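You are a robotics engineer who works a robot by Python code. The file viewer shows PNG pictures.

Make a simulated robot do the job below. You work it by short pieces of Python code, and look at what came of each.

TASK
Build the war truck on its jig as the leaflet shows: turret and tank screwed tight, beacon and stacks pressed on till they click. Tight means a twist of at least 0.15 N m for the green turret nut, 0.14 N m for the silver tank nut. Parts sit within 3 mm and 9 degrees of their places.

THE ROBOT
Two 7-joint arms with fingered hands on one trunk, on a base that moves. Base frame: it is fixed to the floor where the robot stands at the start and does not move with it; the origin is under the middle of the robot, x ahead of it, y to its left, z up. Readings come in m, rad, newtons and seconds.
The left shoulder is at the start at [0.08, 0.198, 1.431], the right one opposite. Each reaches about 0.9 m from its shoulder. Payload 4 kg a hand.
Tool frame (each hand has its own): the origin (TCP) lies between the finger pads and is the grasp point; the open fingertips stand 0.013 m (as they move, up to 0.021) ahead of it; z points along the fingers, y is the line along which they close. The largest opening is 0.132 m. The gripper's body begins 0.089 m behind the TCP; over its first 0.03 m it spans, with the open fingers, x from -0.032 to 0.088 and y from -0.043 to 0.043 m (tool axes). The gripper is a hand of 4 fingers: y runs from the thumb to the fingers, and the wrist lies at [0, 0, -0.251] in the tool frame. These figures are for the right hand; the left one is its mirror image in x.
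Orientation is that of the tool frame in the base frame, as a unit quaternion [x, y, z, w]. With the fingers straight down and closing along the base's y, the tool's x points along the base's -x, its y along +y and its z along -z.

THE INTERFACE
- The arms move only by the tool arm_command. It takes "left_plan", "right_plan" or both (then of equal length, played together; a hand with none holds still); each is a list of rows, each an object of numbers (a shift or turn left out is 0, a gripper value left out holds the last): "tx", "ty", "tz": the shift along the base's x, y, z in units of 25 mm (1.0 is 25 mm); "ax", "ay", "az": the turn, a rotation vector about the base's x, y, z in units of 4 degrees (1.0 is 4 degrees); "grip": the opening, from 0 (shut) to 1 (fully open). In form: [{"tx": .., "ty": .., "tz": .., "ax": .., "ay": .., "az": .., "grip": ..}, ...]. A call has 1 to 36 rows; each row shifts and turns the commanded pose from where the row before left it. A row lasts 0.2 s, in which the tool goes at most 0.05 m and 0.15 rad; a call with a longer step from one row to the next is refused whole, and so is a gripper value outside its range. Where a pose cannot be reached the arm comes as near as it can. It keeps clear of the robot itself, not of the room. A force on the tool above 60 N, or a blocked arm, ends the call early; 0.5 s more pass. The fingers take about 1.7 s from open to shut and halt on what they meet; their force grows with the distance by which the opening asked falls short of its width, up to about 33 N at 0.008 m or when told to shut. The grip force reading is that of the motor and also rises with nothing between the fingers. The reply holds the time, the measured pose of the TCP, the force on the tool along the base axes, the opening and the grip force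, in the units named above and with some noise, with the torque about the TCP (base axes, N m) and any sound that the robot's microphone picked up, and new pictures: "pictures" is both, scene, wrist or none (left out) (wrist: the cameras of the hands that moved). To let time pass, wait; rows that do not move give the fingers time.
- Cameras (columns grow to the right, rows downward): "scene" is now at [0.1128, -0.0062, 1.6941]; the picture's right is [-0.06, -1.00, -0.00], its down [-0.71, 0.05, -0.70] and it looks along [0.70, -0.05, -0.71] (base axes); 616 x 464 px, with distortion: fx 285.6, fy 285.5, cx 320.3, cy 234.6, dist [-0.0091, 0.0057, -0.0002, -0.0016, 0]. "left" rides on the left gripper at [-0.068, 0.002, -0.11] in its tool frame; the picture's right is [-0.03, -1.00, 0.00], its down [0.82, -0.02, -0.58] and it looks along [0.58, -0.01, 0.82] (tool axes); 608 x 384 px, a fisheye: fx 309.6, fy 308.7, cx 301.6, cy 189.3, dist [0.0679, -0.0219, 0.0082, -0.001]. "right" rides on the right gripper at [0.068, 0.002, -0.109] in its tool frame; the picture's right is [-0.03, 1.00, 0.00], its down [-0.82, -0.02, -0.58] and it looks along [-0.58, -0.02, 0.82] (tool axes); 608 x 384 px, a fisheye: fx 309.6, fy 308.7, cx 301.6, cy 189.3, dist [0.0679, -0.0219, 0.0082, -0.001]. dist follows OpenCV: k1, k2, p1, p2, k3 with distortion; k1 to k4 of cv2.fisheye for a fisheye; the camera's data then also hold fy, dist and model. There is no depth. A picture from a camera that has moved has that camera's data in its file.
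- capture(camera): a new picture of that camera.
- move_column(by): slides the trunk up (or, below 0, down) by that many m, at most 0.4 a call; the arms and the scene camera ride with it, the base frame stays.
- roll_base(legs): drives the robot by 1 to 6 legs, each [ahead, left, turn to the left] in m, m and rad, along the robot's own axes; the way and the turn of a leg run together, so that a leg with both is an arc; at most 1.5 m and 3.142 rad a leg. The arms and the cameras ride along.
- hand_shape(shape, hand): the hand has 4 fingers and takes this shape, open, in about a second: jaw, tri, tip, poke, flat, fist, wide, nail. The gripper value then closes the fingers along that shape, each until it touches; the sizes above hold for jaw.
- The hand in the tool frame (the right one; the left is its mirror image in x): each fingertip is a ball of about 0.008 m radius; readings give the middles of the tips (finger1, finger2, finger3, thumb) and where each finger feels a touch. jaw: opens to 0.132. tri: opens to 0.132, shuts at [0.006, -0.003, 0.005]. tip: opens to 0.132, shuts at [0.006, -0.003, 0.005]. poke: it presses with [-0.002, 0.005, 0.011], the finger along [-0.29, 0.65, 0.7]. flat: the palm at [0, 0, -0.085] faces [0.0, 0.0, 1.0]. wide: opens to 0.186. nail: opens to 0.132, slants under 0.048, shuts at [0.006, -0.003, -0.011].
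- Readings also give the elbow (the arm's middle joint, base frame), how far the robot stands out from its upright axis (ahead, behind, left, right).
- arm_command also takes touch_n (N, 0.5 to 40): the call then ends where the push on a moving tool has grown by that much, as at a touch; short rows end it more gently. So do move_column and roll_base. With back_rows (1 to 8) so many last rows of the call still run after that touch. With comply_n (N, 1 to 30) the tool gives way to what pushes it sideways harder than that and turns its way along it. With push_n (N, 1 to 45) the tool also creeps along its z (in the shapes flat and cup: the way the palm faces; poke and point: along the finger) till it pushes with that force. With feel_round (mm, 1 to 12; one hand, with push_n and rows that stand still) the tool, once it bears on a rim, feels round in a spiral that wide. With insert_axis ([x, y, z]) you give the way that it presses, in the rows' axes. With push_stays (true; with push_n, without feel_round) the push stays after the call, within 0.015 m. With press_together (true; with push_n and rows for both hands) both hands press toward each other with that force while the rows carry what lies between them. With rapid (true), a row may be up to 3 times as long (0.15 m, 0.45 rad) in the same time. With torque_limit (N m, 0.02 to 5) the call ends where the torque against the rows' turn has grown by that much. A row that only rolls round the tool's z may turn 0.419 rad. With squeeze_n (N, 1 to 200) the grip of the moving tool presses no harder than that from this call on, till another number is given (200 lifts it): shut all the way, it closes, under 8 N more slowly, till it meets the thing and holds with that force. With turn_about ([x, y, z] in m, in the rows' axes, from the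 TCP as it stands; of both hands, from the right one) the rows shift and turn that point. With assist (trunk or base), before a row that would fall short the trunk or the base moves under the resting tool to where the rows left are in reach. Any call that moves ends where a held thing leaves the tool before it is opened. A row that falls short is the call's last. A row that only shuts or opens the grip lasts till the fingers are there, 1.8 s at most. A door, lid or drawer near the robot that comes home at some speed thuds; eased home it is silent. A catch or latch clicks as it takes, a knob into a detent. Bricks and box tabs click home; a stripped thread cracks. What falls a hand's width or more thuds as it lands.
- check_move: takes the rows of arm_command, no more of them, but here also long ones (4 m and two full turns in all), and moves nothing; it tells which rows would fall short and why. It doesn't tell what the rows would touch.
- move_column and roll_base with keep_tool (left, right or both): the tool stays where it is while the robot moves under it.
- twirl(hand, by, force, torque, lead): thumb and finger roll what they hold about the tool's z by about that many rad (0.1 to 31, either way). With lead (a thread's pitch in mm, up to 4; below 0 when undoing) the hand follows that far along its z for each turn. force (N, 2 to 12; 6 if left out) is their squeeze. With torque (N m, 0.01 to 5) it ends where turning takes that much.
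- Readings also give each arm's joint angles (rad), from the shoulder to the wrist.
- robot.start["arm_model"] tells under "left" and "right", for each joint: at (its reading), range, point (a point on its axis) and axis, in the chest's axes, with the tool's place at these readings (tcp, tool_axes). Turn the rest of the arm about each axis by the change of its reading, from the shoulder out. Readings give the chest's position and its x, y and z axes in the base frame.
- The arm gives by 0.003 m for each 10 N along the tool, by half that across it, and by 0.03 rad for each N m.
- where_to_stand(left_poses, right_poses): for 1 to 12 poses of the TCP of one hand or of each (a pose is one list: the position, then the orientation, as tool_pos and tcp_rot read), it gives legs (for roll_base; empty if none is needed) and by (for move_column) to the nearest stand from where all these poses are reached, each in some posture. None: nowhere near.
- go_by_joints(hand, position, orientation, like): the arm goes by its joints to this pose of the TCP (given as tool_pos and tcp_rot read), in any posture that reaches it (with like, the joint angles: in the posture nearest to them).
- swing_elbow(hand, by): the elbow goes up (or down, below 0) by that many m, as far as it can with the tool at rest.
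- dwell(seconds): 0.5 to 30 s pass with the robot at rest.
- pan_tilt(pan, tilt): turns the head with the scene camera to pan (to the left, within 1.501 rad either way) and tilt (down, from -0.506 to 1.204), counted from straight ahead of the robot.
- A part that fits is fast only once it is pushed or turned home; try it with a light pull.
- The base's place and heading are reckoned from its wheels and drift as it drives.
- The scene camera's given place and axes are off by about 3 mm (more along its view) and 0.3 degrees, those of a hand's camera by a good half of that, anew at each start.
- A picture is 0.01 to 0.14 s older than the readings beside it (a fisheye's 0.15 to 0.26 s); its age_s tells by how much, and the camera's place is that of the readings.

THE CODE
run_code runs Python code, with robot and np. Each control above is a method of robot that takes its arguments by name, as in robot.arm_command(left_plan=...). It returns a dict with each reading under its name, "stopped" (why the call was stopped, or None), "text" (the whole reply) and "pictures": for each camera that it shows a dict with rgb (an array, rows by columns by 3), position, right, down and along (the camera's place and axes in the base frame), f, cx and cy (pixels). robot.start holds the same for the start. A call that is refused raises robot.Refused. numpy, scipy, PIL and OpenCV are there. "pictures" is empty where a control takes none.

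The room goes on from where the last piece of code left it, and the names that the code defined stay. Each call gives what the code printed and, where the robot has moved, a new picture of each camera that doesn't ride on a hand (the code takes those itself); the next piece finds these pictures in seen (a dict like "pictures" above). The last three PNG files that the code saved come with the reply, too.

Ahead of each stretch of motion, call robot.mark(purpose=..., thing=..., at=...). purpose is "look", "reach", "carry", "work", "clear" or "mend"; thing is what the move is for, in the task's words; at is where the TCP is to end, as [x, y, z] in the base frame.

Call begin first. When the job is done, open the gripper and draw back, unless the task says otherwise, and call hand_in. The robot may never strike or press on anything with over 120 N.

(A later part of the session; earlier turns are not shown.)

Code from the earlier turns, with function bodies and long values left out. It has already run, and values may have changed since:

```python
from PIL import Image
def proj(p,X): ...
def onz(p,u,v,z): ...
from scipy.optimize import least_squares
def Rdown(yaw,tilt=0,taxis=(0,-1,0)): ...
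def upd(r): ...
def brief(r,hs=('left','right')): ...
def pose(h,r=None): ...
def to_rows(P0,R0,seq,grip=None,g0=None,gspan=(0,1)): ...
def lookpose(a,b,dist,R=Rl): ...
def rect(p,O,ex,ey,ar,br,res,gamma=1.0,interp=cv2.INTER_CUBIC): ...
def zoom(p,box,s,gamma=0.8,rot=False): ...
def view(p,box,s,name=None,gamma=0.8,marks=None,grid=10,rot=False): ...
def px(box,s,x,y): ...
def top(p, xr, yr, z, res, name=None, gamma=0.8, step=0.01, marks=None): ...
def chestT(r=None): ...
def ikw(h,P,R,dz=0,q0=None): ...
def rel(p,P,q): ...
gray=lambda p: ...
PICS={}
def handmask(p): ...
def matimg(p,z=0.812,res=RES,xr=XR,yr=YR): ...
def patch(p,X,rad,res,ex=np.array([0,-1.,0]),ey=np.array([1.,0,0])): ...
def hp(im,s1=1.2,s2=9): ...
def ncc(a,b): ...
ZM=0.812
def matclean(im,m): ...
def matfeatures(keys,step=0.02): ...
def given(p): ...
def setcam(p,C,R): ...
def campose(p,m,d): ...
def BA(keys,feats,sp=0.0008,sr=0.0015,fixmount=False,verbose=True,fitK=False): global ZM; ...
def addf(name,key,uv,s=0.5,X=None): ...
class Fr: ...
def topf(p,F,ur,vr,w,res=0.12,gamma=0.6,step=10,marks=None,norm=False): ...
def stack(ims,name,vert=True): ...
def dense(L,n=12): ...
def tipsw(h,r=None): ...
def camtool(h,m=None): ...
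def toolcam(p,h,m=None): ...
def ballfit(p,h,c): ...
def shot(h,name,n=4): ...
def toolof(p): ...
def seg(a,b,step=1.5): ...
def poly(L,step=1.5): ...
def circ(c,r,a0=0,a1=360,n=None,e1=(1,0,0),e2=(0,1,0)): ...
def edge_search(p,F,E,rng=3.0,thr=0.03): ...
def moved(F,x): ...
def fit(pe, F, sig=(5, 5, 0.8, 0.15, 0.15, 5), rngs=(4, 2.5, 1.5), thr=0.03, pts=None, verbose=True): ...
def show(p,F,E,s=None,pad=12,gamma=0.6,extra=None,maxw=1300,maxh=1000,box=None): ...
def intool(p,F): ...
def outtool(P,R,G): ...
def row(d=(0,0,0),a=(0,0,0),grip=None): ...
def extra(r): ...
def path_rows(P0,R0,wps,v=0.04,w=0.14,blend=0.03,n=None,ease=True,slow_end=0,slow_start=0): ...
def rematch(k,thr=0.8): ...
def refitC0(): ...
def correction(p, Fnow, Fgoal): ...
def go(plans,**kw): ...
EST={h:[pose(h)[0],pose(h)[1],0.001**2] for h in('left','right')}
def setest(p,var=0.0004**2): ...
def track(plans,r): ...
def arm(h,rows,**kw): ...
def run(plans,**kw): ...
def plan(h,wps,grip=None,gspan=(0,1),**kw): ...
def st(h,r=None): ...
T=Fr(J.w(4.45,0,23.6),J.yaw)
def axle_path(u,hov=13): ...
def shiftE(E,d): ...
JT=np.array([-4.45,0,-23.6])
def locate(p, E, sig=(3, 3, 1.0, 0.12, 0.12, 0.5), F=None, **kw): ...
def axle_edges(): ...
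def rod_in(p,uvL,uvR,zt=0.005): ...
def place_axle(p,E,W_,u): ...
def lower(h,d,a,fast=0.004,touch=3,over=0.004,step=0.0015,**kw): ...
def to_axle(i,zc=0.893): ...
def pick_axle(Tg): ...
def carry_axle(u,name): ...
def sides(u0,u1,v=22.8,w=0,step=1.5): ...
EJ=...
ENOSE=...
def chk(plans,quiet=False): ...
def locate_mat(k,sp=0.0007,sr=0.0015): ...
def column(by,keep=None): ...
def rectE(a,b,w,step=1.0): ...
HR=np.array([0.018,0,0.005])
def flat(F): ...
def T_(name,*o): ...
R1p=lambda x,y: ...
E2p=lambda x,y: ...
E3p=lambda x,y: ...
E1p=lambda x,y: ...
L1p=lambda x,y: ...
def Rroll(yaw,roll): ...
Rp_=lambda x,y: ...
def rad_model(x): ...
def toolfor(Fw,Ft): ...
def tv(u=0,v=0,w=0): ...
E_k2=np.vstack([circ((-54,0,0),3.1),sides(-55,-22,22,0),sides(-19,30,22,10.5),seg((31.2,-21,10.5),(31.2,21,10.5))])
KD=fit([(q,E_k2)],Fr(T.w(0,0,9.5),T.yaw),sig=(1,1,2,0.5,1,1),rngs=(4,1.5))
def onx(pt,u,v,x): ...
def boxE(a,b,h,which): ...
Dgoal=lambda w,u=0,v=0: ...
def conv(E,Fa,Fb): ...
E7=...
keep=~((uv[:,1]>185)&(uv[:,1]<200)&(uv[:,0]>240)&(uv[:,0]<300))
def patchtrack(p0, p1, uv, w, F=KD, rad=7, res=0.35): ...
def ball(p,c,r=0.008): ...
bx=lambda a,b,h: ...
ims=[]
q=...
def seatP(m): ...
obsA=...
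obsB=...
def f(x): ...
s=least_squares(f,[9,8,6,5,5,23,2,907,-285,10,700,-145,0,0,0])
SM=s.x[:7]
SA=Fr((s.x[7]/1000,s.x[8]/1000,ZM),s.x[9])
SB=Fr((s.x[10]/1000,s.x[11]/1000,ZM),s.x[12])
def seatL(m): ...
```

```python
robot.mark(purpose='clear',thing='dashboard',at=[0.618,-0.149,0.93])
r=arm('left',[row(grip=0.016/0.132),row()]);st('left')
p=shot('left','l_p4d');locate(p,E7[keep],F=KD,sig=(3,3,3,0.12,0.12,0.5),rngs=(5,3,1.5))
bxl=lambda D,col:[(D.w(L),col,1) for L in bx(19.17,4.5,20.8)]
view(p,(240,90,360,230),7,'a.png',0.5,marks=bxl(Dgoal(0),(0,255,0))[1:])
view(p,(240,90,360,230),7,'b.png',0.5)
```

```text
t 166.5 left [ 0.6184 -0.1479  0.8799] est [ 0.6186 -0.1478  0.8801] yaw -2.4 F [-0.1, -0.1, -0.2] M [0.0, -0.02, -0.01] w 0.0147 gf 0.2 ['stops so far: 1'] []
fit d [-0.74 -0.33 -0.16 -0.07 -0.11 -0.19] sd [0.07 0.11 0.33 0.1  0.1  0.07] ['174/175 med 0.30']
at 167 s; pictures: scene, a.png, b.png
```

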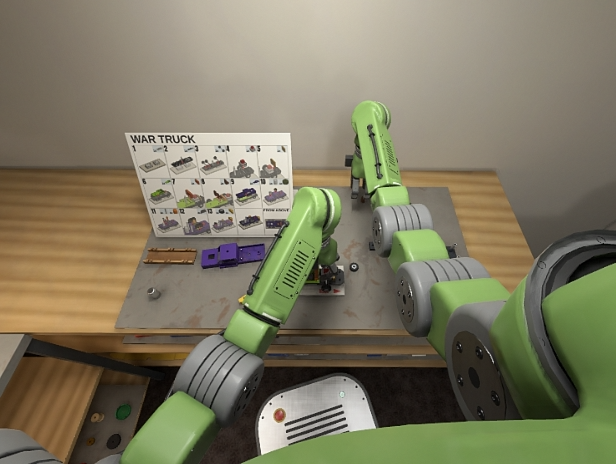

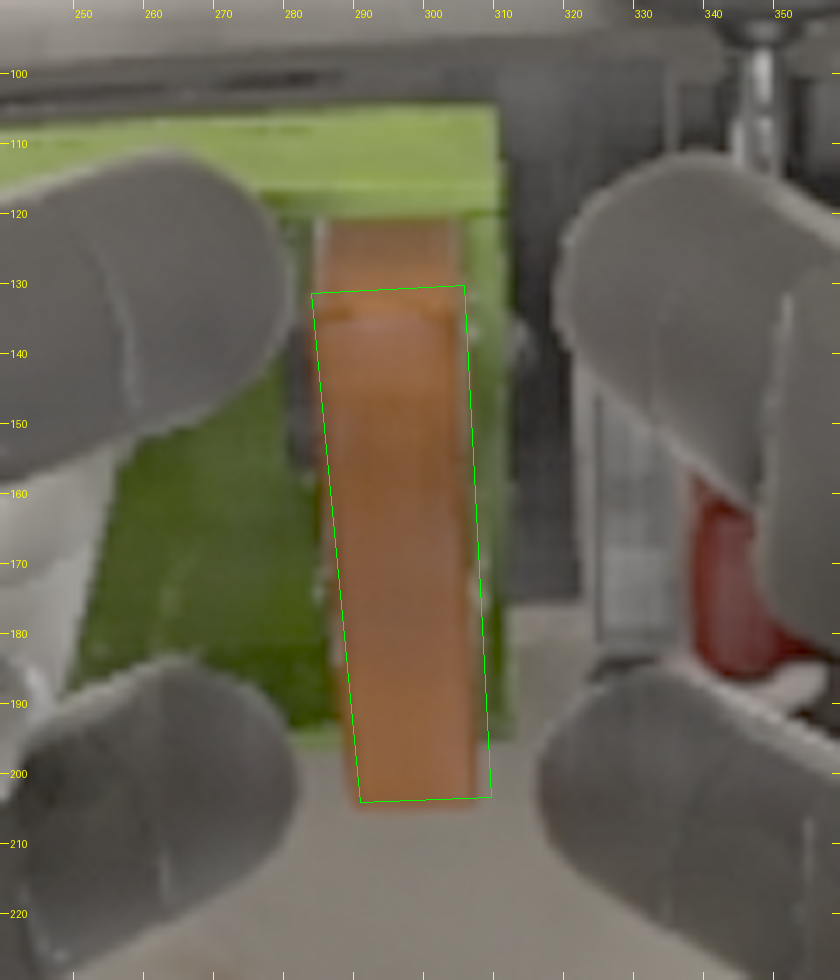

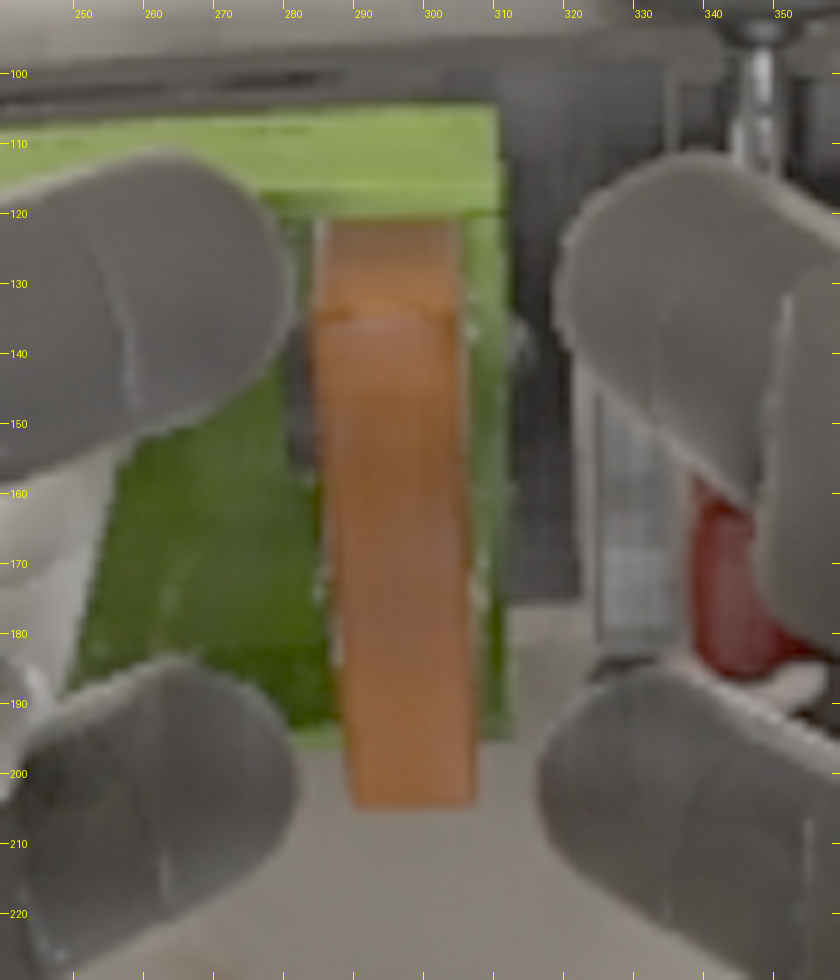

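```python
setest(PICS['r_s1'])
PL=EST['left'][0].copy()
hovL=np.array([0.676,0.125,0.925])
rl=plan('left',[(PL+[0,0,0.05],EST['left'][1]),(hovL,Rdown(100))],grip=(0.016/0.132,0.09/0.132),gspan=(0.4,1),v=0.03,slow_start=True,slow_end=True) if False else None
```

```text
at 167 s; pictures: none, as the robot has not moved
```

```python
PL=EST['left'][0].copy();hovL=np.array([0.676,0.125,0.925])
rl=plan('left',[(PL+[0,0,0.058],EST['left'][1]),(hovL,Rdown(100))],grip=0.085/0.132,gspan=(0.4,1),v=0.035,blend=0.02,slow_start=0.03)
RA=Rdown(SA.yaw+90);PA=SA.w(-6.1,-2.5,21)-RA@HR;print(PA,len(rl))
rr=plan('right',[(PA+[0,0,0.022],RA),(PA,RA)],v=0.02,blend=0.012,slow_end=0.02,n=len(rl))
robot.mark(purpose='reach',thing='seat',at=[float(x) for x in PA])
r=go({'left':rl+[row()],'right':rr+[row()]});st('left');st('right')
q=shot('right','r_s2');p=shot('left','l_b1')
view(q,(240,80,360,170),9,'a.png',0.55,marks=[(SA.w(L),(0,255,0),1) for L in seatL(SM)])
Image.fromarray(p['rgb'].astype(np.uint8)).resize((1216,768),Image.BICUBIC).save('b.png')
```

```text
[ 0.9072 -0.2707  0.8388] 17
t 170.5 left [0.6749 0.1268 0.9262] est [0.6752 0.1263 0.9259] yaw 100.4 F [0.9, -0.1, 0.1] M [0.02, -0.01, 0.01] w 0.0837 gf 0.1 ['stops so far: 1'] []
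t 170.5 right [ 0.9065 -0.2689  0.8371] est [ 0.907  -0.2704  0.8385] yaw 76.9 F [0.6, -0.2, -0.2] M [0.02, 0.0, 0.0] w 0.0206 gf 0.2 ['stops so far: 1'] []
at 171 s; pictures: scene, a.png, b.png
```

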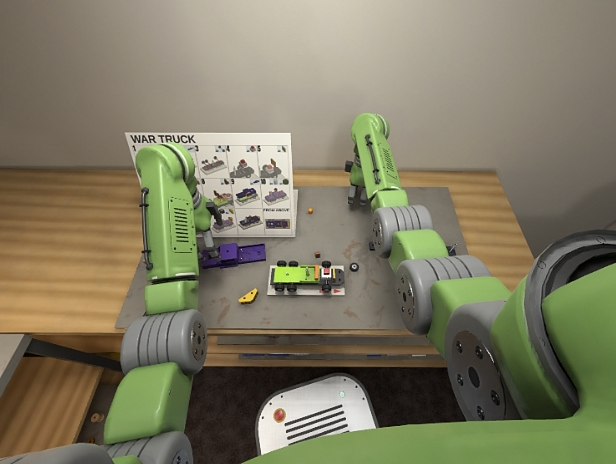

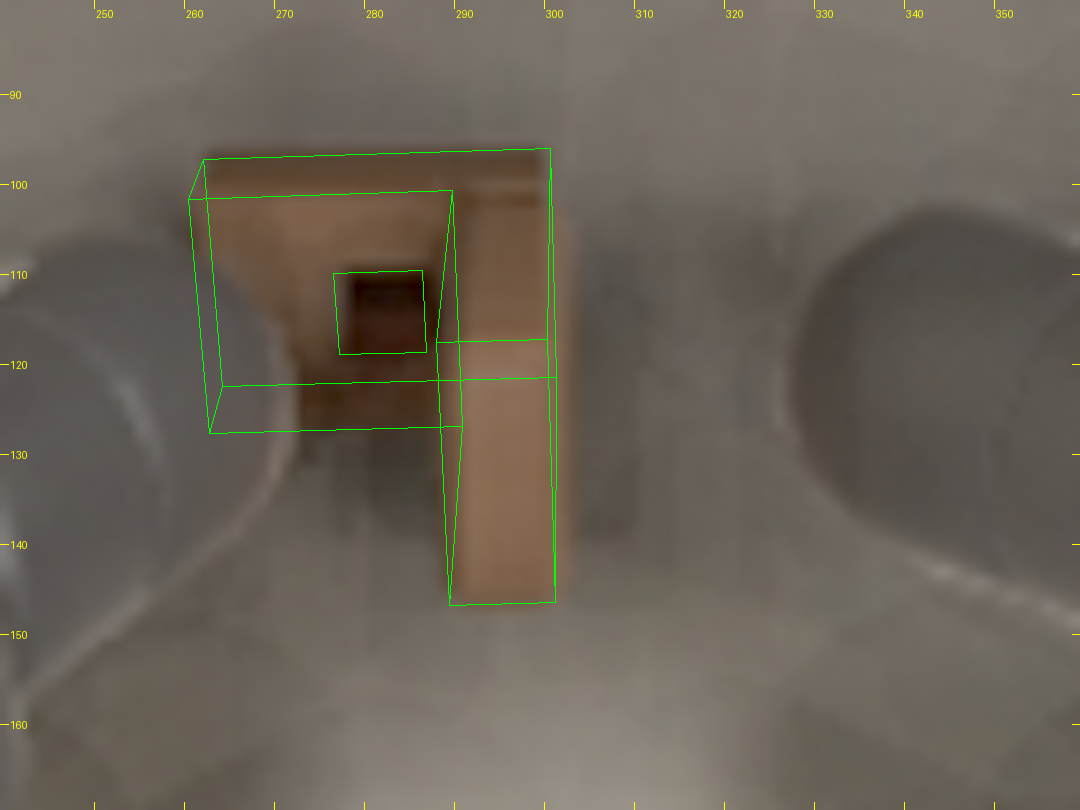

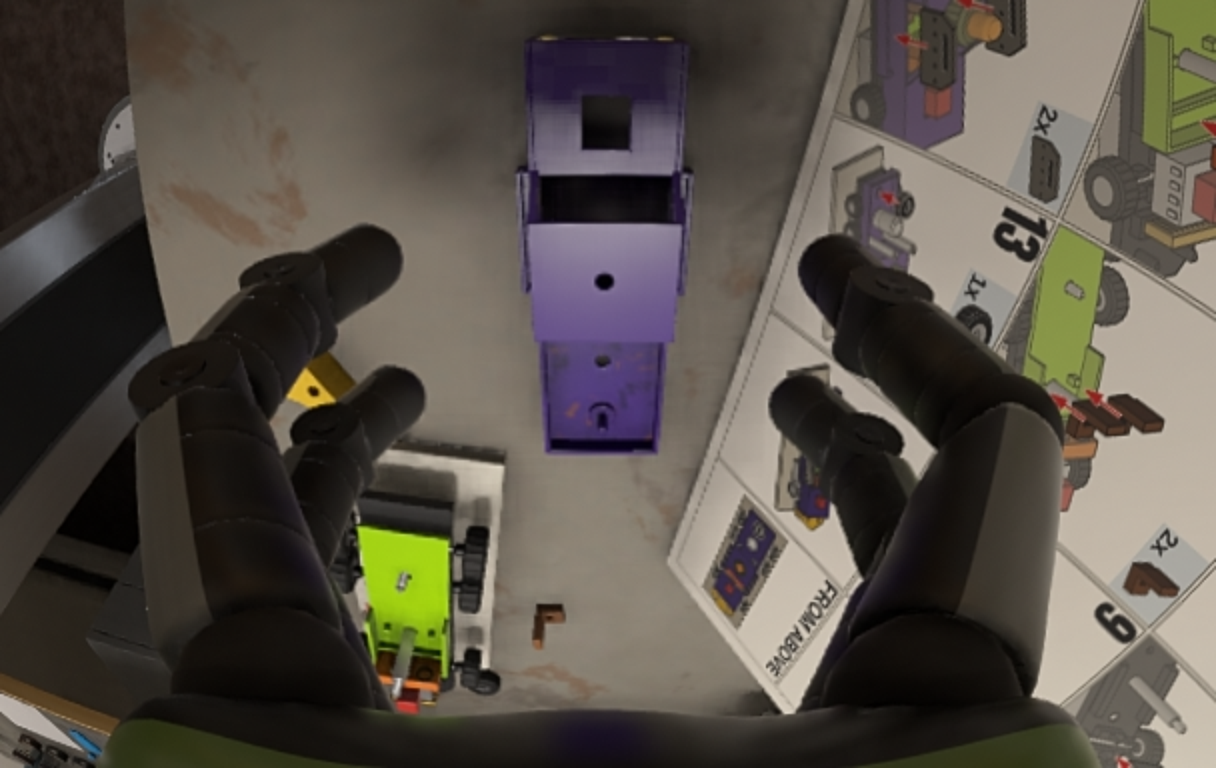

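```python
Rt=EST['right'][1]
robot.mark(purpose='reach',thing='seat',at=[float(x) for x in EST['right'][0]-0.001*Rt[:,1]])
r=arm('right',[row(-0.001*Rt[:,1],grip=0.01/0.132),row(grip=0),row()],squeeze_n=5);st('right')
q=shot('right','r_s3');view(q,(240,80,360,220),7,'a.png',0.55);print(q['tips'])
```

```text
t 172.5 right [ 0.9064 -0.2699  0.8394] est [ 0.9077 -0.2705  0.8387] yaw 76.9 F [-0.7, 0.7, -0.6] M [0.01, 0.01, 0.0] w 0.0 gf 5.1 ['stops so far: 1'] [('right_touch', [[0.0184, 0.0038, 0.0062], None, None, [0.0183, -0.001, 0.007]])]
[[ 0.0182  0.0103  0.0066]
 [-0.0175  0.0076  0.0031]
 [-0.0181 -0.006   0.0039]
 [ 0.0176 -0.0073  0.007 ]]
at 173 s; pictures: scene, a.png
```

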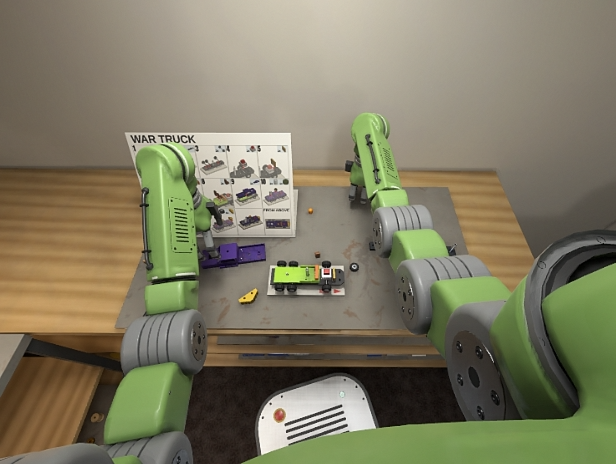

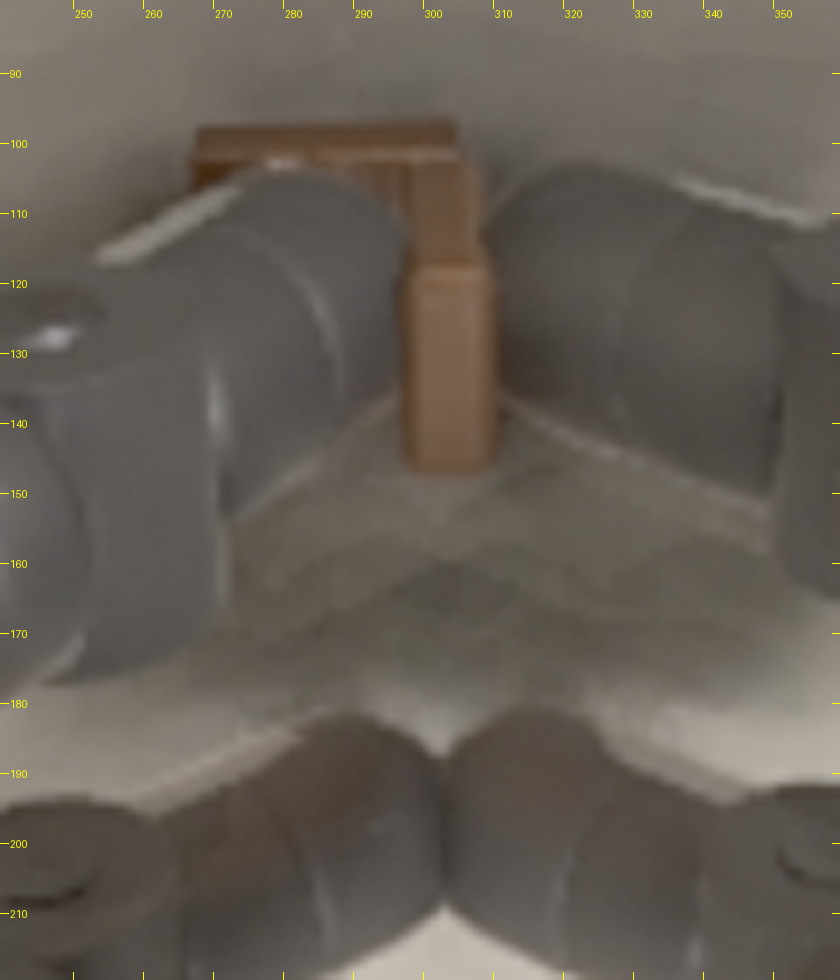

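```python
def seatE(m,held=False):
    a,b,c,t,e,h,s,o=m
    E=[seg((-b+.5,-c,0),(a-.5,-c,0),0.5),seg((a,-c,.5),(a,-c,t-.5),0.5),seg((-b,-c,.5),(-b,-c,t-1.5),0.5),
       seg((-b-o,-c+1,h),(-b-o,c-1,h),0.5),seg((-b-o+1,c,h),(-b-o+e-1,c,h),0.25)]
    if held: E+=[seg((-b-o+e,-c+1,h),(-b-o+e,c-1,h),0.5)]
    else: E+=[seg((a,-c+.5,t),(a,-2,t),0.5),seg((-s+.5,-s,t),(s-.5,-s,t),0.3),seg((s,-s+.5,t),(s,s-.5,t),0.3),seg((-b-o+e,c-3,h),(-b-o+e,c-.5,h),0.5)]
    return np.vstack(E)
def seatL(m):
    a,b,c,t,e,h,s,o=m;prof=[(a,0),(a,t),(-b-o+e,t),(-b-o+e,h),(-b-o,h),(-b-o,t),(-b,t),(-b,0),(a,0)]
    return [[(x,y,z) for x,z in prof] for y in(-c,c)]+[[(x,-c,z),(x,c,z)] for x,z in prof[:-1]]+[[(s,s,t),(s,-s,t),(-s,-s,t),(-s,s,t),(s,s,t)]]
b2=(255,88,315,155)
stack([view(PICS['r_s2'],b2,11,None,0.45),view(PICS['r_s3'],(260,88,320,155),11,None,0.45)],'a.png',False)
for k,rr_ in (('r_s2',[(98,),(104,),(114,),(135,),(144,)]),('r_s3',[(99,),(106,),(135,),(144,)])):
    im=PICS[k]['rgb']
    for (y,) in rr_:
        print(k,y,' '.join('%d:%d/%d'%(x,im[y,x,0],im[y,x,0]-im[y,x,2]) for x in list(range(258,272))+list(range(275,314))))
```

```text
r_s2 98 258:50/11 259:50/11 260:50/12 261:53/13 262:46/16 263:39/19 264:36/22 265:37/24 266:37/24 267:37/24 268:37/24 269:37/24 270:37/23 271:37/23 275:38/24 276:39/24 277:39/24 278:39/24 279:39/24 280:39/25 281:39/25 282:39/25 283:38/25 284:39/25 285:39/25 286:39/25 287:39/25 288:39/24 289:39/24 290:38/23 291:38/24 292:39/24 293:38/24 294:38/24 295:39/25 296:39/25 297:39/25 298:38/25 299:39/24 300:49/20 301:56/17 302:60/15 303:61/13 304:59/13 305:58/13 306:58/12 307:58/12 308:58/13 309:58/13 310:58/13 311:58/13 312:60/13 313:62/14
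r_s2 104 258:35/9 259:33/9 260:34/13 261:38/20 262:49/27 263:55/33 264:57/36 265:58/35 266:56/34 267:56/35 268:58/35 269:60/36 270:63/38 271:67/40 275:69/42 276:68/41 277:67/41 278:66/40 279:65/39 280:62/39 281:61/38 282:59/37 283:58/36 284:54/35 285:52/34 286:52/33 287:52/33 288:50/32 289:45/30 290:40/28 291:38/26 292:43/27 293:49/29 294:52/31 295:52/31 296:51/32 297:51/32 298:52/33 299:54/34 300:61/35 301:65/32 302:64/26 303:56/17 304:51/12 305:48/11 306:48/10 307:48/10 308:48/10 309:47/10 310:46/10 311:46/10 312:46/10 313:48/11
r_s2 114 258:37/4 259:36/4 260:36/4 261:35/4 262:36/4 263:36/5 264:36/5 265:35/5 266:35/6 267:37/9 268:40/15 269:44/20 270:43/24 271:41/26 275:46/27 276:42/24 277:38/20 278:22/14 279:12/11 280:11/10 281:11/10 282:11/10 283:12/11 284:12/11 285:12/10 286:12/11 287:12/12 288:14/13 289:28/17 290:37/23 291:47/29 292:59/35 293:62/38 294:63/39 295:63/39 296:63/39 297:63/39 298:62/39 299:64/40 300:67/41 301:68/39 302:63/32 303:49/22 304:39/14 305:35/10 306:35/8 307:35/8 308:36/8 309:35/8 310:35/8 311:34/8 312:38/9 313:41/10
r_s2 135 258:44/6 259:41/6 260:40/7 261:39/7 262:39/8 263:40/9 264:40/9 265:42/10 266:43/12 267:48/14 268:55/16 269:57/15 270:44/14 271:41/12 275:39/11 276:37/10 277:32/10 278:31/9 279:31/9 280:30/8 281:26/8 282:26/8 283:26/8 284:25/8 285:25/7 286:26/8 287:25/10 288:28/15 289:41/25 290:57/36 291:71/44 292:84/49 293:84/50 294:83/50 295:82/49 296:81/48 297:81/48 298:80/47 299:79/47 300:76/47 301:73/43 302:65/35 303:51/24 304:43/16 305:39/12 306:39/10 307:37/10 308:37/10 309:37/10 310:37/10 311:43/10 312:44/11 313:44/11
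r_s2 144 258:49/10 259:49/10 260:46/11 261:44/12 262:42/12 263:42/12 264:43/12 265:43/12 266:45/13 267:45/12 268:46/13 269:47/13 270:51/13 271:53/14 275:52/14 276:52/14 277:51/14 278:51/14 279:53/15 280:52/14 281:48/13 282:48/13 283:49/13 284:48/13 285:49/13 286:49/12 287:48/13 288:47/16 289:43/23 290:51/32 291:63/39 292:73/43 293:73/44 294:72/43 295:70/44 296:71/43 297:71/43 298:69/42 299:70/43 300:72/43 301:73/41 302:69/33 303:60/23 304:54/17 305:53/15 306:53/14 307:52/13 308:53/13 309:52/14 310:52/13 311:53/14 312:52/13 313:52/13
r_s3 99 258:58/13 259:57/13 260:57/13 261:58/12 262:56/13 263:55/13 264:54/13 265:54/12 266:54/13 267:48/16 268:34/19 269:33/21 270:35/22 271:35/23 275:37/24 276:36/23 277:36/23 278:37/24 279:37/24 280:37/25 281:38/25 282:38/25 283:38/25 284:38/25 285:38/24 286:37/25 287:39/25 288:38/25 289:38/25 290:39/25 291:39/26 292:39/26 293:39/26 294:40/25 295:38/25 296:39/24 297:38/25 298:38/25 299:38/25 300:38/25 301:38/25 302:38/25 303:36/24 304:35/21 305:42/18 306:47/14 307:44/11 308:44/10 309:44/9 310:44/9 311:45/9 312:46/9 313:47/10
r_s3 106 258:42/11 259:41/11 260:40/11 261:40/11 262:39/11 263:37/11 264:36/11 265:37/12 266:34/14 267:28/17 268:24/18 269:30/17 270:34/15 271:40/14 275:37/10 276:36/9 277:35/8 278:33/8 279:33/8 280:33/7 281:33/7 282:34/7 283:34/7 284:34/7 285:34/7 286:36/7 287:36/8 288:38/10 289:41/12 290:41/14 291:41/16 292:41/19 293:38/21 294:38/23 295:40/23 296:41/23 297:36/22 298:37/24 299:44/26 300:46/27 301:46/28 302:47/29 303:47/29 304:47/30 305:50/30 306:51/30 307:54/28 308:47/22 309:38/15 310:30/10 311:31/8 312:34/9 313:36/9
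r_s3 135 258:43/5 259:42/4 260:41/5 261:41/5 262:42/4 263:41/4 264:41/5 265:41/4 266:40/5 267:41/5 268:44/6 269:52/6 270:69/5 271:59/5 275:40/4 276:38/4 277:37/4 278:36/4 279:36/4 280:35/4 281:35/4 282:33/4 283:33/5 284:33/5 285:33/5 286:32/5 287:34/5 288:38/5 289:34/5 290:31/6 291:31/7 292:30/7 293:30/7 294:31/8 295:33/11 296:37/14 297:35/20 298:39/27 299:51/33 300:63/36 301:67/38 302:66/38 303:66/38 304:66/39 305:66/39 306:67/39 307:67/38 308:60/36 309:51/32 310:40/25 311:31/19 312:25/13 313:22/10
r_s3 144 258:42/5 259:42/5 260:41/5 261:42/5 262:41/5 263:41/5 264:42/6 265:42/6 266:42/6 267:43/6 268:44/7 269:45/6 270:46/6 271:45/4 275:36/4 276:36/5 277:37/5 278:38/6 279:38/6 280:40/7 281:41/7 282:42/8 283:44/8 284:47/10 285:49/10 286:48/10 287:47/11 288:48/11 289:45/11 290:43/11 291:42/11 292:42/11 293:41/10 294:42/11 295:42/12 296:41/15 297:38/19 298:38/25 299:46/30 300:55/33 301:58/33 302:59/34 303:58/34 304:57/34 305:57/33 306:57/33 307:58/33 308:53/31 309:46/27 310:37/22 311:35/16 312:35/12 313:34/10
at 173 s; pictures: a.png
```

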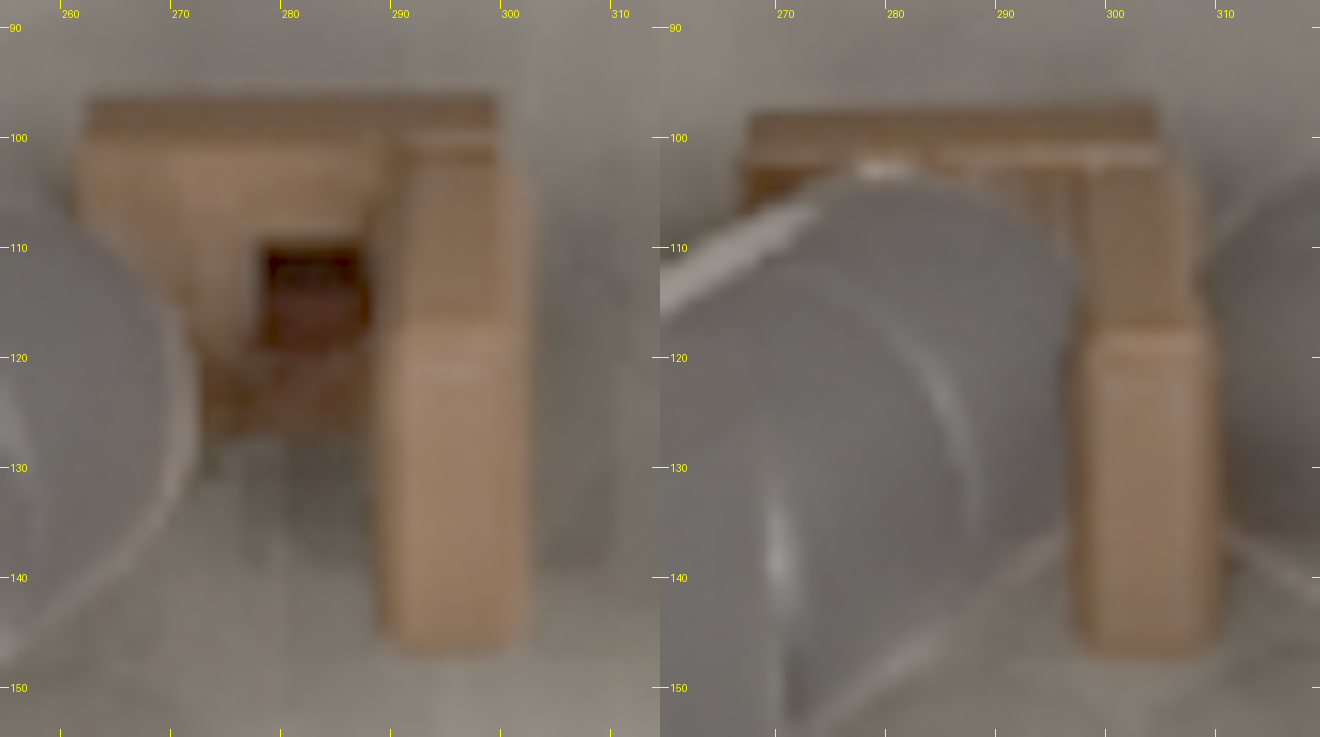

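```python
def pfit(x0,sig,build,rngs=(2.5,1.5,1.2),thr=0.03,extra=None,verbose=True):
    # build(x) -> list of (picture, frame, edges) with a fixed number of edge points
    x0=np.array(x0,float);x=x0.copy();sig=np.array(sig,float)
    for rng in rngs:
        M=[edge_search(p,F,E,rng,thr) for p,F,E in build(x)]
        def f(x):
            out=[]
            for (p,F,E),(uv,n,ok) in zip(build(x),M):
                e=((proj(p,F.w(E[:,:3]))-uv)*n).sum(1)[ok]/0.3;out.append(np.sign(e)*np.sqrt(2*np.log1p(e**2/2))*0.5)
            return np.concatenate(out+[(x-x0)/sig]+([extra(x)] if extra else []))
        s=least_squares(f,x);x=s.x
    sd=np.sqrt(np.diag(np.linalg.inv(s.jac.T@s.jac)))
    if verbose: print('x',x.round(2),'\nsd',sd.round(2),['%d/%d med %.2f'%(ok.sum(),len(ok),np.median(np.abs(((proj(p,F.w(E[:,:3]))-uv)*n).sum(1)[ok]))) for (p,F,E),(uv,n,ok) in zip(build(x),M)])
    return x
def sg(a,b,n):
    a=np.array(a,float);b=np.array(b,float);t=(np.arange(n)+.5)/n
    return np.hstack([a+t[:,None]*(b-a),np.tile((b-a)/np.linalg.norm(b-a),(n,1))])
def seatE(m,mode):
    a,b,c,t,e,h,s,o=m;r_=-b-o
    E=[sg((-b+.5,-c,0),(a-.5,-c,0),20),sg((a,-c,.8),(a,-c,t-.5),6),sg((-b,-c,.8),(-b,-c,t-1.5),6),sg((r_,1.5,h),(r_,c-1,h),8),sg((r_+1,c,h),(r_+e-1,c,h),8),sg((r_+e,1.5,h),(r_+e,c-1,h),8)]
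    if mode>0: E+=[sg((a,-c+.5,t),(a,-3,t),5),sg((-s+.6,-s,t),(s-.6,-s,t),8),sg((s,-s+.6,t),(s,s-.6,t),8),sg((-s+.6,s,t),(s-.6,s,t),6)]
    if mode>1: E+=[sg((a,-2,t),(a,c-1,t),8),sg((a-1,c,t),(-1,c,t),10),sg((-s,-s+.6,t),(-s,s-.6,t),6)]
    return np.vstack(E)
m0=np.array([9.1,7.8,6.21,6.0,5.5,25.3,2.2,1.0])
def build(x):
    m=x[:8];return [(PICS['r_s1'],moved(SA,np.r_[x[8],x[9],0,0,0,x[10]]),seatE(m,2)),(PICS['r_s2'],moved(SA,np.r_[x[11],x[12],x[13],0,0,x[14]]),seatE(m,1))]
x=pfit(np.r_[m0,-0.3,0,0,-0.4,0,0,0],[1,1,1,0.4,1,1,0.5,1,2,2,2,2,2,0.8,2],build)
SM=x[:8];B_=build(x)
stack([show(*B_[0],box=(262,60,322,120),s=10),show(*B_[1],box=(255,90,315,150),s=10)],'a.png',False)
SA2=B_[1][1]
```

```text
x [ 9.3   7.33  6.49  6.16  4.81 25.21  2.51  1.1  -0.34 -0.11 -1.23 -0.68 -0.06  0.05 -0.91] 
sd [0.12 0.15 0.09 0.29 0.12 0.43 0.07 0.15 0.11 0.09 0.59 0.11 0.22 0.56 0.62] ['107/107 med 0.20', '83/83 med 0.11']
box (262, 60, 322, 120) s 10.0
box (255, 90, 315, 150) s 10.0
at 173 s; pictures: a.png
```

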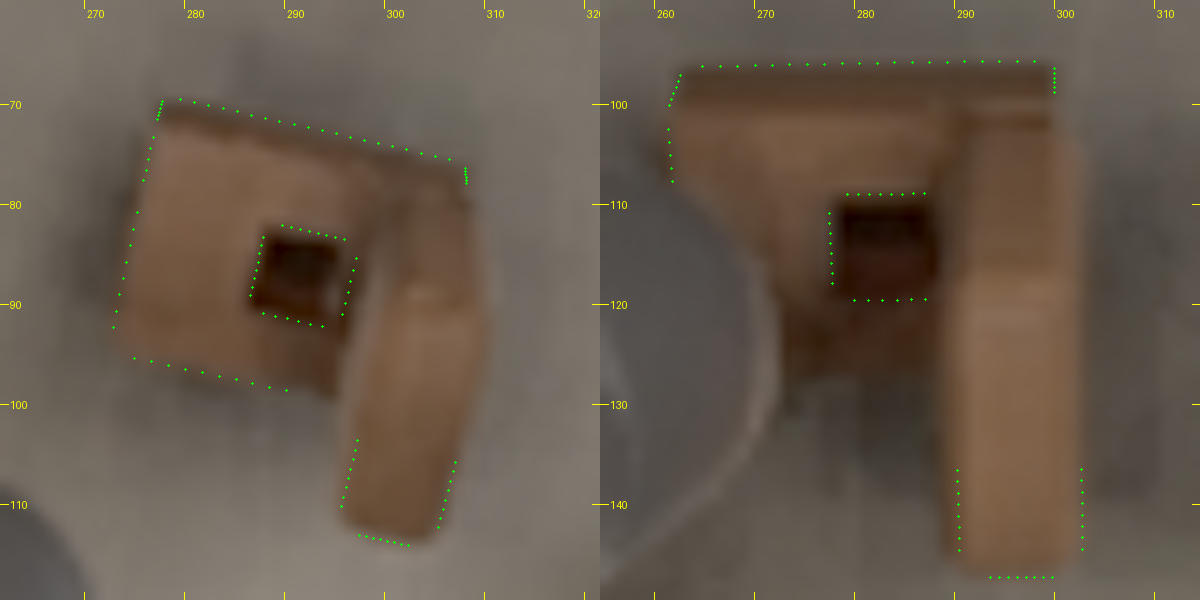

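```python
q=PICS['r_s3']
def heldfit(q,F0,E,sig,rngs=(4,2.5,1.5)):
    return fit([(q,E)],F0,sig=sig,rngs=rngs)
F0=Fr(SA2.O-0.0015*SA2.R[:,0],SA2.yaw)
SA3=heldfit(q,F0,seatE(SM,0),(3,3,0.8,1,2,3))
St=intool(q,SA3);print(St.O*1000,np.degrees(SA3.R[2]),SA3.yaw)
show(q,SA3,seatE(SM,0),box=(260,90,320,155),s=10).save('a.png')
Sgoal=lambda v,w,du=0,dv=0: Fr(KD.w(-3.4+du,v+dv,w),KD.yaw)
Pg,Rg=toolfor(Sgoal(-12.5,14,dv=-1.3),intool(q,flat(SA3)));print(Pg,np.degrees(Rg[2]))
P0,R0,_=EST['right']
rr=plan('right',[(P0+[0,0,0.03],R0),(np.array([0.86,-0.25,0.925]),Rdown(62)),(np.r_[Pg[:2],0.94],Rg),(Pg,Rg)],v=0.04,blend=0.025,slow_start=0.025,slow_end=0.05)
print(len(rr),chk({'right':rr}))
```

```text
fit d [-0.13  0.45  0.33  0.39 -0.42  0.72] sd [0.15 0.22 0.63 0.5  0.47 0.89] ['56/56 med 0.13']
[15.5274 -3.8302 26.1401] [ 0.4234  0.3872 57.2929] -13.621394046725845
box (260, 90, 320, 155) s 10.0
[ 0.6178 -0.117   0.8953] [  0.0432   0.0379 -57.2958]
14 every row is in reach
at 173 s; pictures: scene, a.png
```

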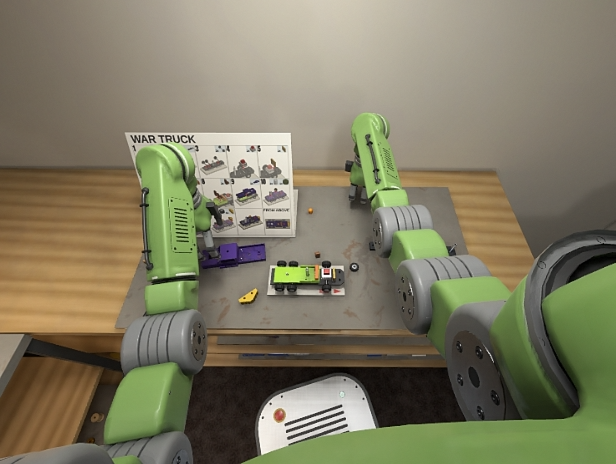

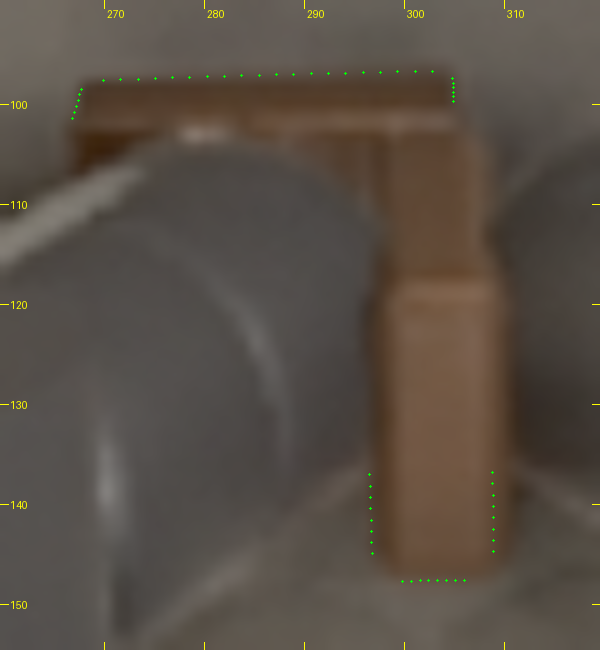

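```python
Ph=np.r_[Pg[:2],0.927]
rr=plan('right',[(P0+[0,0,0.03],R0),(np.array([0.86,-0.25,0.925]),Rdown(62)),(Ph+[0.03,-0.015,0.012],Rdown(10)),(Ph,Rg)],v=0.035,blend=0.025,slow_start=0.025,slow_end=0.03)
robot.mark(purpose='carry',thing='seat',at=[float(x) for x in Pg-[0,0,0.014]])
r=go({'right':rr+[row()]});st('right')
q=shot('right','r_s4');Sn=outtool(*toolof(q),St)
Image.fromarray(q['rgb'].astype(np.uint8)).resize((1216,768),Image.BICUBIC).save('b.png')
show(q,Sn,seatE(SM,0),box=(190,40,400,220),s=6,extra=[(KD.w(conv(E_k2,KD,KD)[:,:3]),(255,0,0))]).save('a.png')
```

```text
t 176.3 right [ 0.6163 -0.1137  0.9267] est [ 0.6167 -0.1146  0.9268] yaw 2.9 F [0.3, 0.7, 0.3] M [0.02, 0.01, 0.01] w 0.0 gf 5.1 ['stops so far: 1'] [('right_touch', [[0.018, 0.0042, 0.0061], None, None, [0.0183, -0.0014, 0.0061]])]
box (190, 40, 400, 220) s 6.0
at 176 s; pictures: scene, b.png, a.png
```

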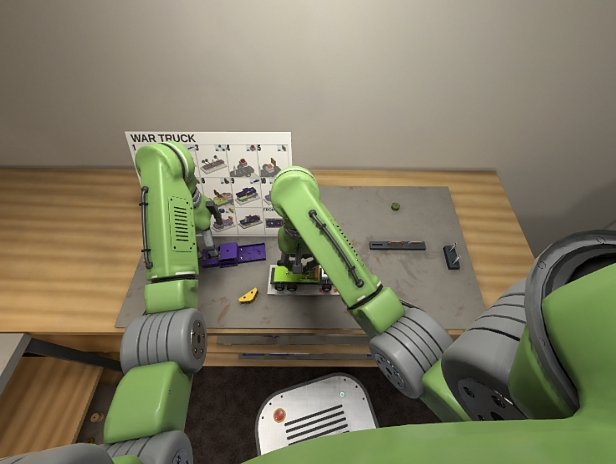

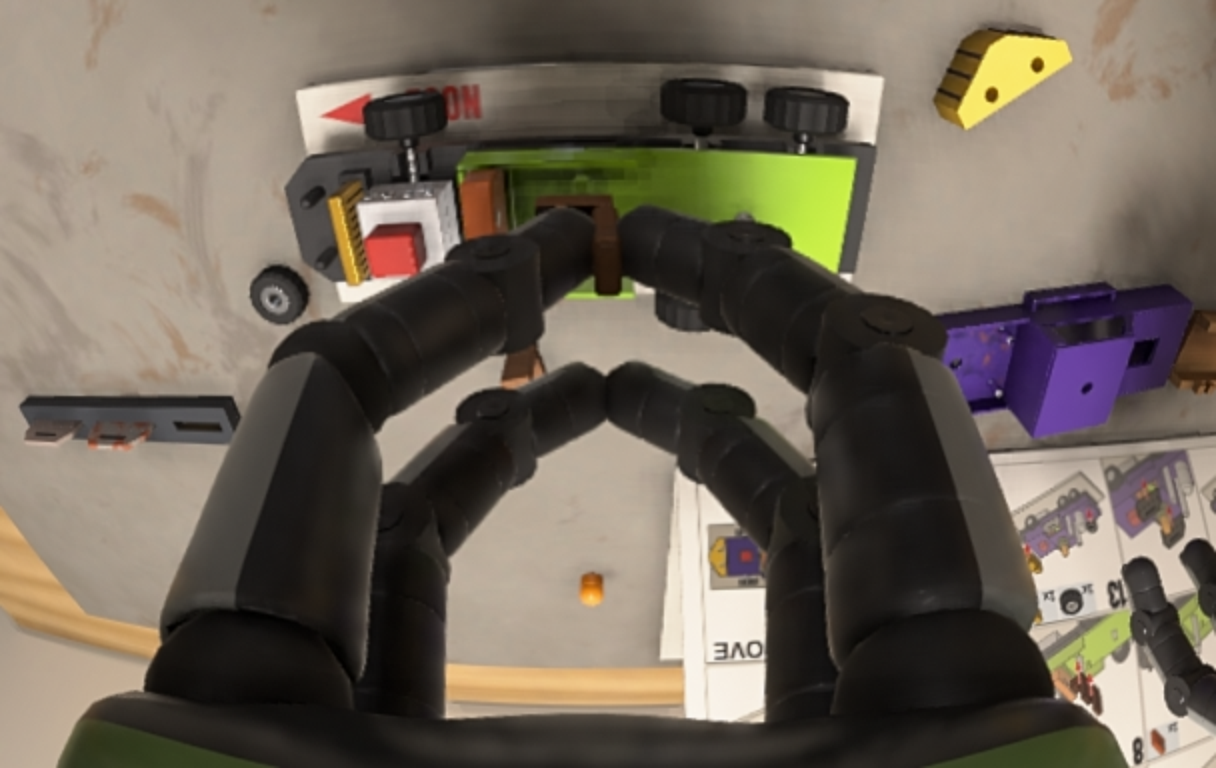

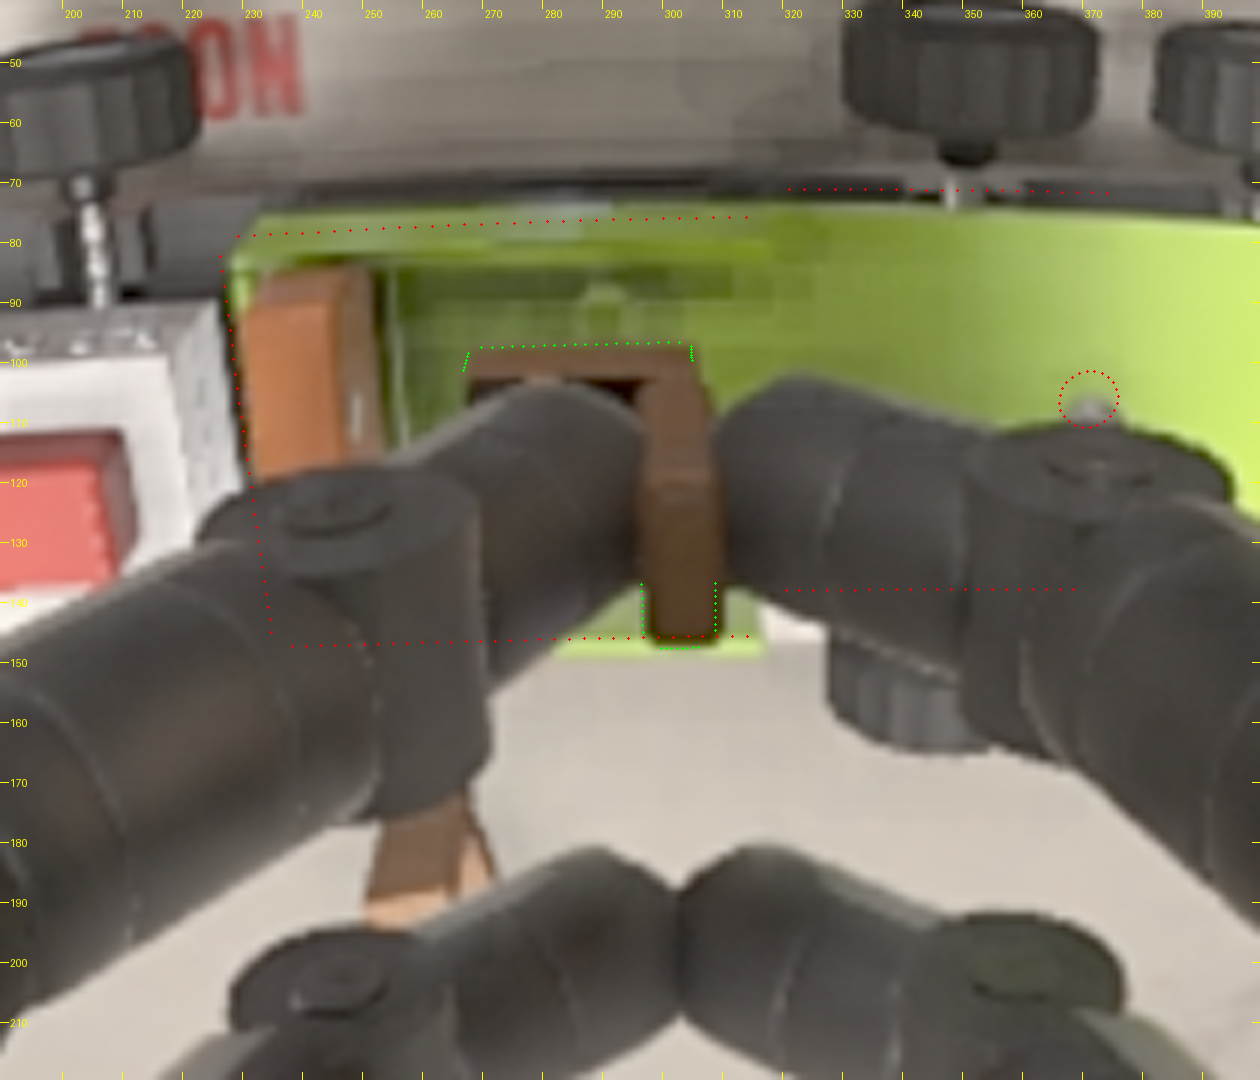

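```python
q=PICS['r_s4'];print(JT.O if hasattr(JT,'O') else JT)
for nm,E_ in(('EJ',EJ),('ENOSE',ENOSE),('E7',E7),('E_k2',E_k2)):
    br=np.r_[0,np.where((np.linalg.norm(np.diff(E_[:,:3],axis=0),axis=1)>4)|(np.abs((E_[1:,3:]*E_[:-1,3:]).sum(1))<0.9))[0]+1,len(E_)]
    print(nm,[(E_[i,:3].round(1).tolist(),E_[j-1,:3].round(1).tolist()) for i,j in zip(br[:-1],br[1:])])
show(q,T,np.vstack([EJ,ENOSE]),box=(130,20,460,170),s=4,extra=[(KD.w(E7[:,:3]),(255,0,0))]).save('a.png')
```

```text
[ -4.45   0.   -23.6 ]
EJ [([-17.9, -43.6, -23.6], [97.3, -43.6, -23.6]), ([98.8, -42.2, -23.6], [98.8, -39.4, -23.6]), ([-17.9, 43.6, -23.6], [97.3, 43.6, -23.6]), ([98.8, 41.7, -23.6], [98.8, 33.9, -23.6]), ([-98.6, -43.6, -23.6], [-87.3, -43.6, -23.6]), ([-98.6, 43.6, -23.6], [-87.3, 43.6, -23.6])]
ENOSE [([58.8, -22.8, 0.0], [86.9, -22.8, 0.0]), ([88.3, -22.3, 0.0], [97.2, -14.8, 0.0]), ([97.8, -6.2, 0.0], [97.8, 6.2, 0.0]), ([58.8, 22.8, 0.0], [79.2, 22.8, 0.0]), ([88.3, 22.3, 0.0], [97.2, 14.8, 0.0])]
E7 [([-18.2, 22.0, -2.5], [30.2, 22.0, -2.5]), ([-18.2, -22.0, 10.5], [16.2, -22.0, 10.5]), ([31.2, 22.0, -1.6], [31.2, 22.0, 7.6]), ([31.2, -17.5, 10.5], [31.2, 4.5, 10.5]), ([-49.2, 22.0, -2.5], [-22.8, 22.0, -2.5]), ([87.9, 22.7, -9.4], [96.7, 15.2, -9.5]), ([97.3, 13.9, -9.5], [97.2, -13.2, -9.6]), ([-43.3, 44.7, -32.6], [96.9, 44.1, -32.9]), ([98.4, 42.4, -32.9], [98.3, 22.2, -33.0])]
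E_k2 [([-50.9, 0.4, 0.0], [-50.9, -0.4, 0.0]), ([-54.2, -22.0, 0.0], [-22.8, -22.0, 0.0]), ([-54.2, 22.0, 0.0], [-22.8, 22.0, 0.0]), ([-18.2, -22.0, 10.5], [29.2, -22.0, 10.5]), ([-18.2, 22.0, 10.5], [29.2, 22.0, 10.5]), ([31.2, -20.2, 10.5], [31.2, 20.2, 10.5])]
box (130, 20, 460, 170) s 4.0
at 176 s; pictures: a.png
```

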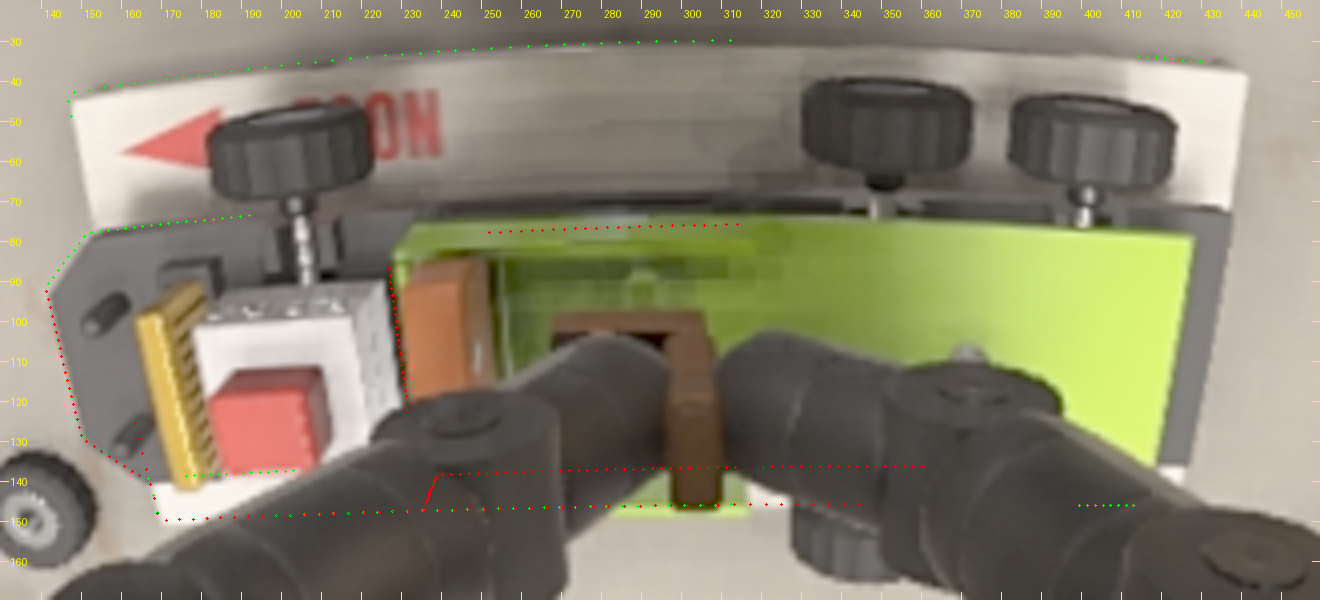

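```python
ET8=np.vstack([seg((-10,-43.6,-23.6),(97,-43.6,-23.6),2.5),seg((98.8,-42,-23.6),(98.8,-25,-23.6)),seg((-105,-43.6,-23.6),(-85,-43.6,-23.6),2),seg((-107.7,-42,-23.6),(-107.7,-22,-23.6)),
 seg((88.3,-22.3,0),(97.2,-14.8,0),1),seg((97.8,-13,0),(97.8,13,0),1),seg((88.3,22.3,0),(97.2,14.8,0),1),seg((-97.8,-20,0),(-97.8,20,0),1),seg((-97,22.8,0),(-90,22.8,0),1),seg((58,22.8,0),(70,22.8,0),1)])
locate(q,ET8,sig=(3,3,1.5,0.12,0.12,0.5),rngs=(4,2.5,1.5))
uR=KD.l(onz(q,424,105,KD.O[2]));print(uR)
def EK8(uR): return np.vstack([sg((-82,-22,-2.5),(30,-22,-2.5),60),sg((uR,-20,0),(uR,18,0),30),sg((31.2,-20,10.5),(31.2,0,10.5),20),sg((-19,22,10.5),(-15,22,10.5),5),sg((-7,22,10.5),(0,22,10.5),6),sg((-19.8,22,4),(-19.8,22,10),5)])
x=pfit([0,0,0,0,uR[0]],[1,1,0.2,1,2],lambda x:[(q,moved(KD,np.r_[x[:3],0,0,x[3]]),EK8(x[4]))])
KD2=moved(KD,np.r_[x[:3],0,0,x[3]]);uR=x[4]
show(q,KD2,EK8(uR),box=(130,20,460,170),s=4,extra=[(T.w(ET8[:,:3]),(255,0,0))]).save('a.png')
pegL=lambda F,v,s=1.9,h=4.2,u=-3.4:[F.w([(u-s,v-s,h),(u+s,v-s,h),(u+s,v+s,h),(u-s,v+s,h),(u-s,v-s,h)]),F.w([(u-s,v-s,0),(u+s,v-s,0)])]
im=topf(q,KD2,(-15,10),(-24,-4),4.2,res=0.03,gamma=0.8,step=2,norm=99.5,marks=[([(-3.4,-12.5)],(255,0,0))])
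stack([im,view(q,(275,75,305,100),22,None,0.9,marks=[(L,(255,0,0),1) for L in pegL(KD2,-12.5)])],'b.png',False)
```

```text
fit d [-0.4   0.84  0.18  0.02 -0.06  0.03] sd [0.11 0.08 0.1  0.11 0.11 0.06] ['183/183 med 0.15']
[-88.1416  -2.6495   0.2006]
x [ -0.13   0.89   0.03  -1.15 -87.81] 
sd [0.09 0.1  0.19 0.11 0.17] ['126/126 med 0.24']
box (130, 20, 460, 170) s 4.0
at 176 s; pictures: a.png, b.png
```

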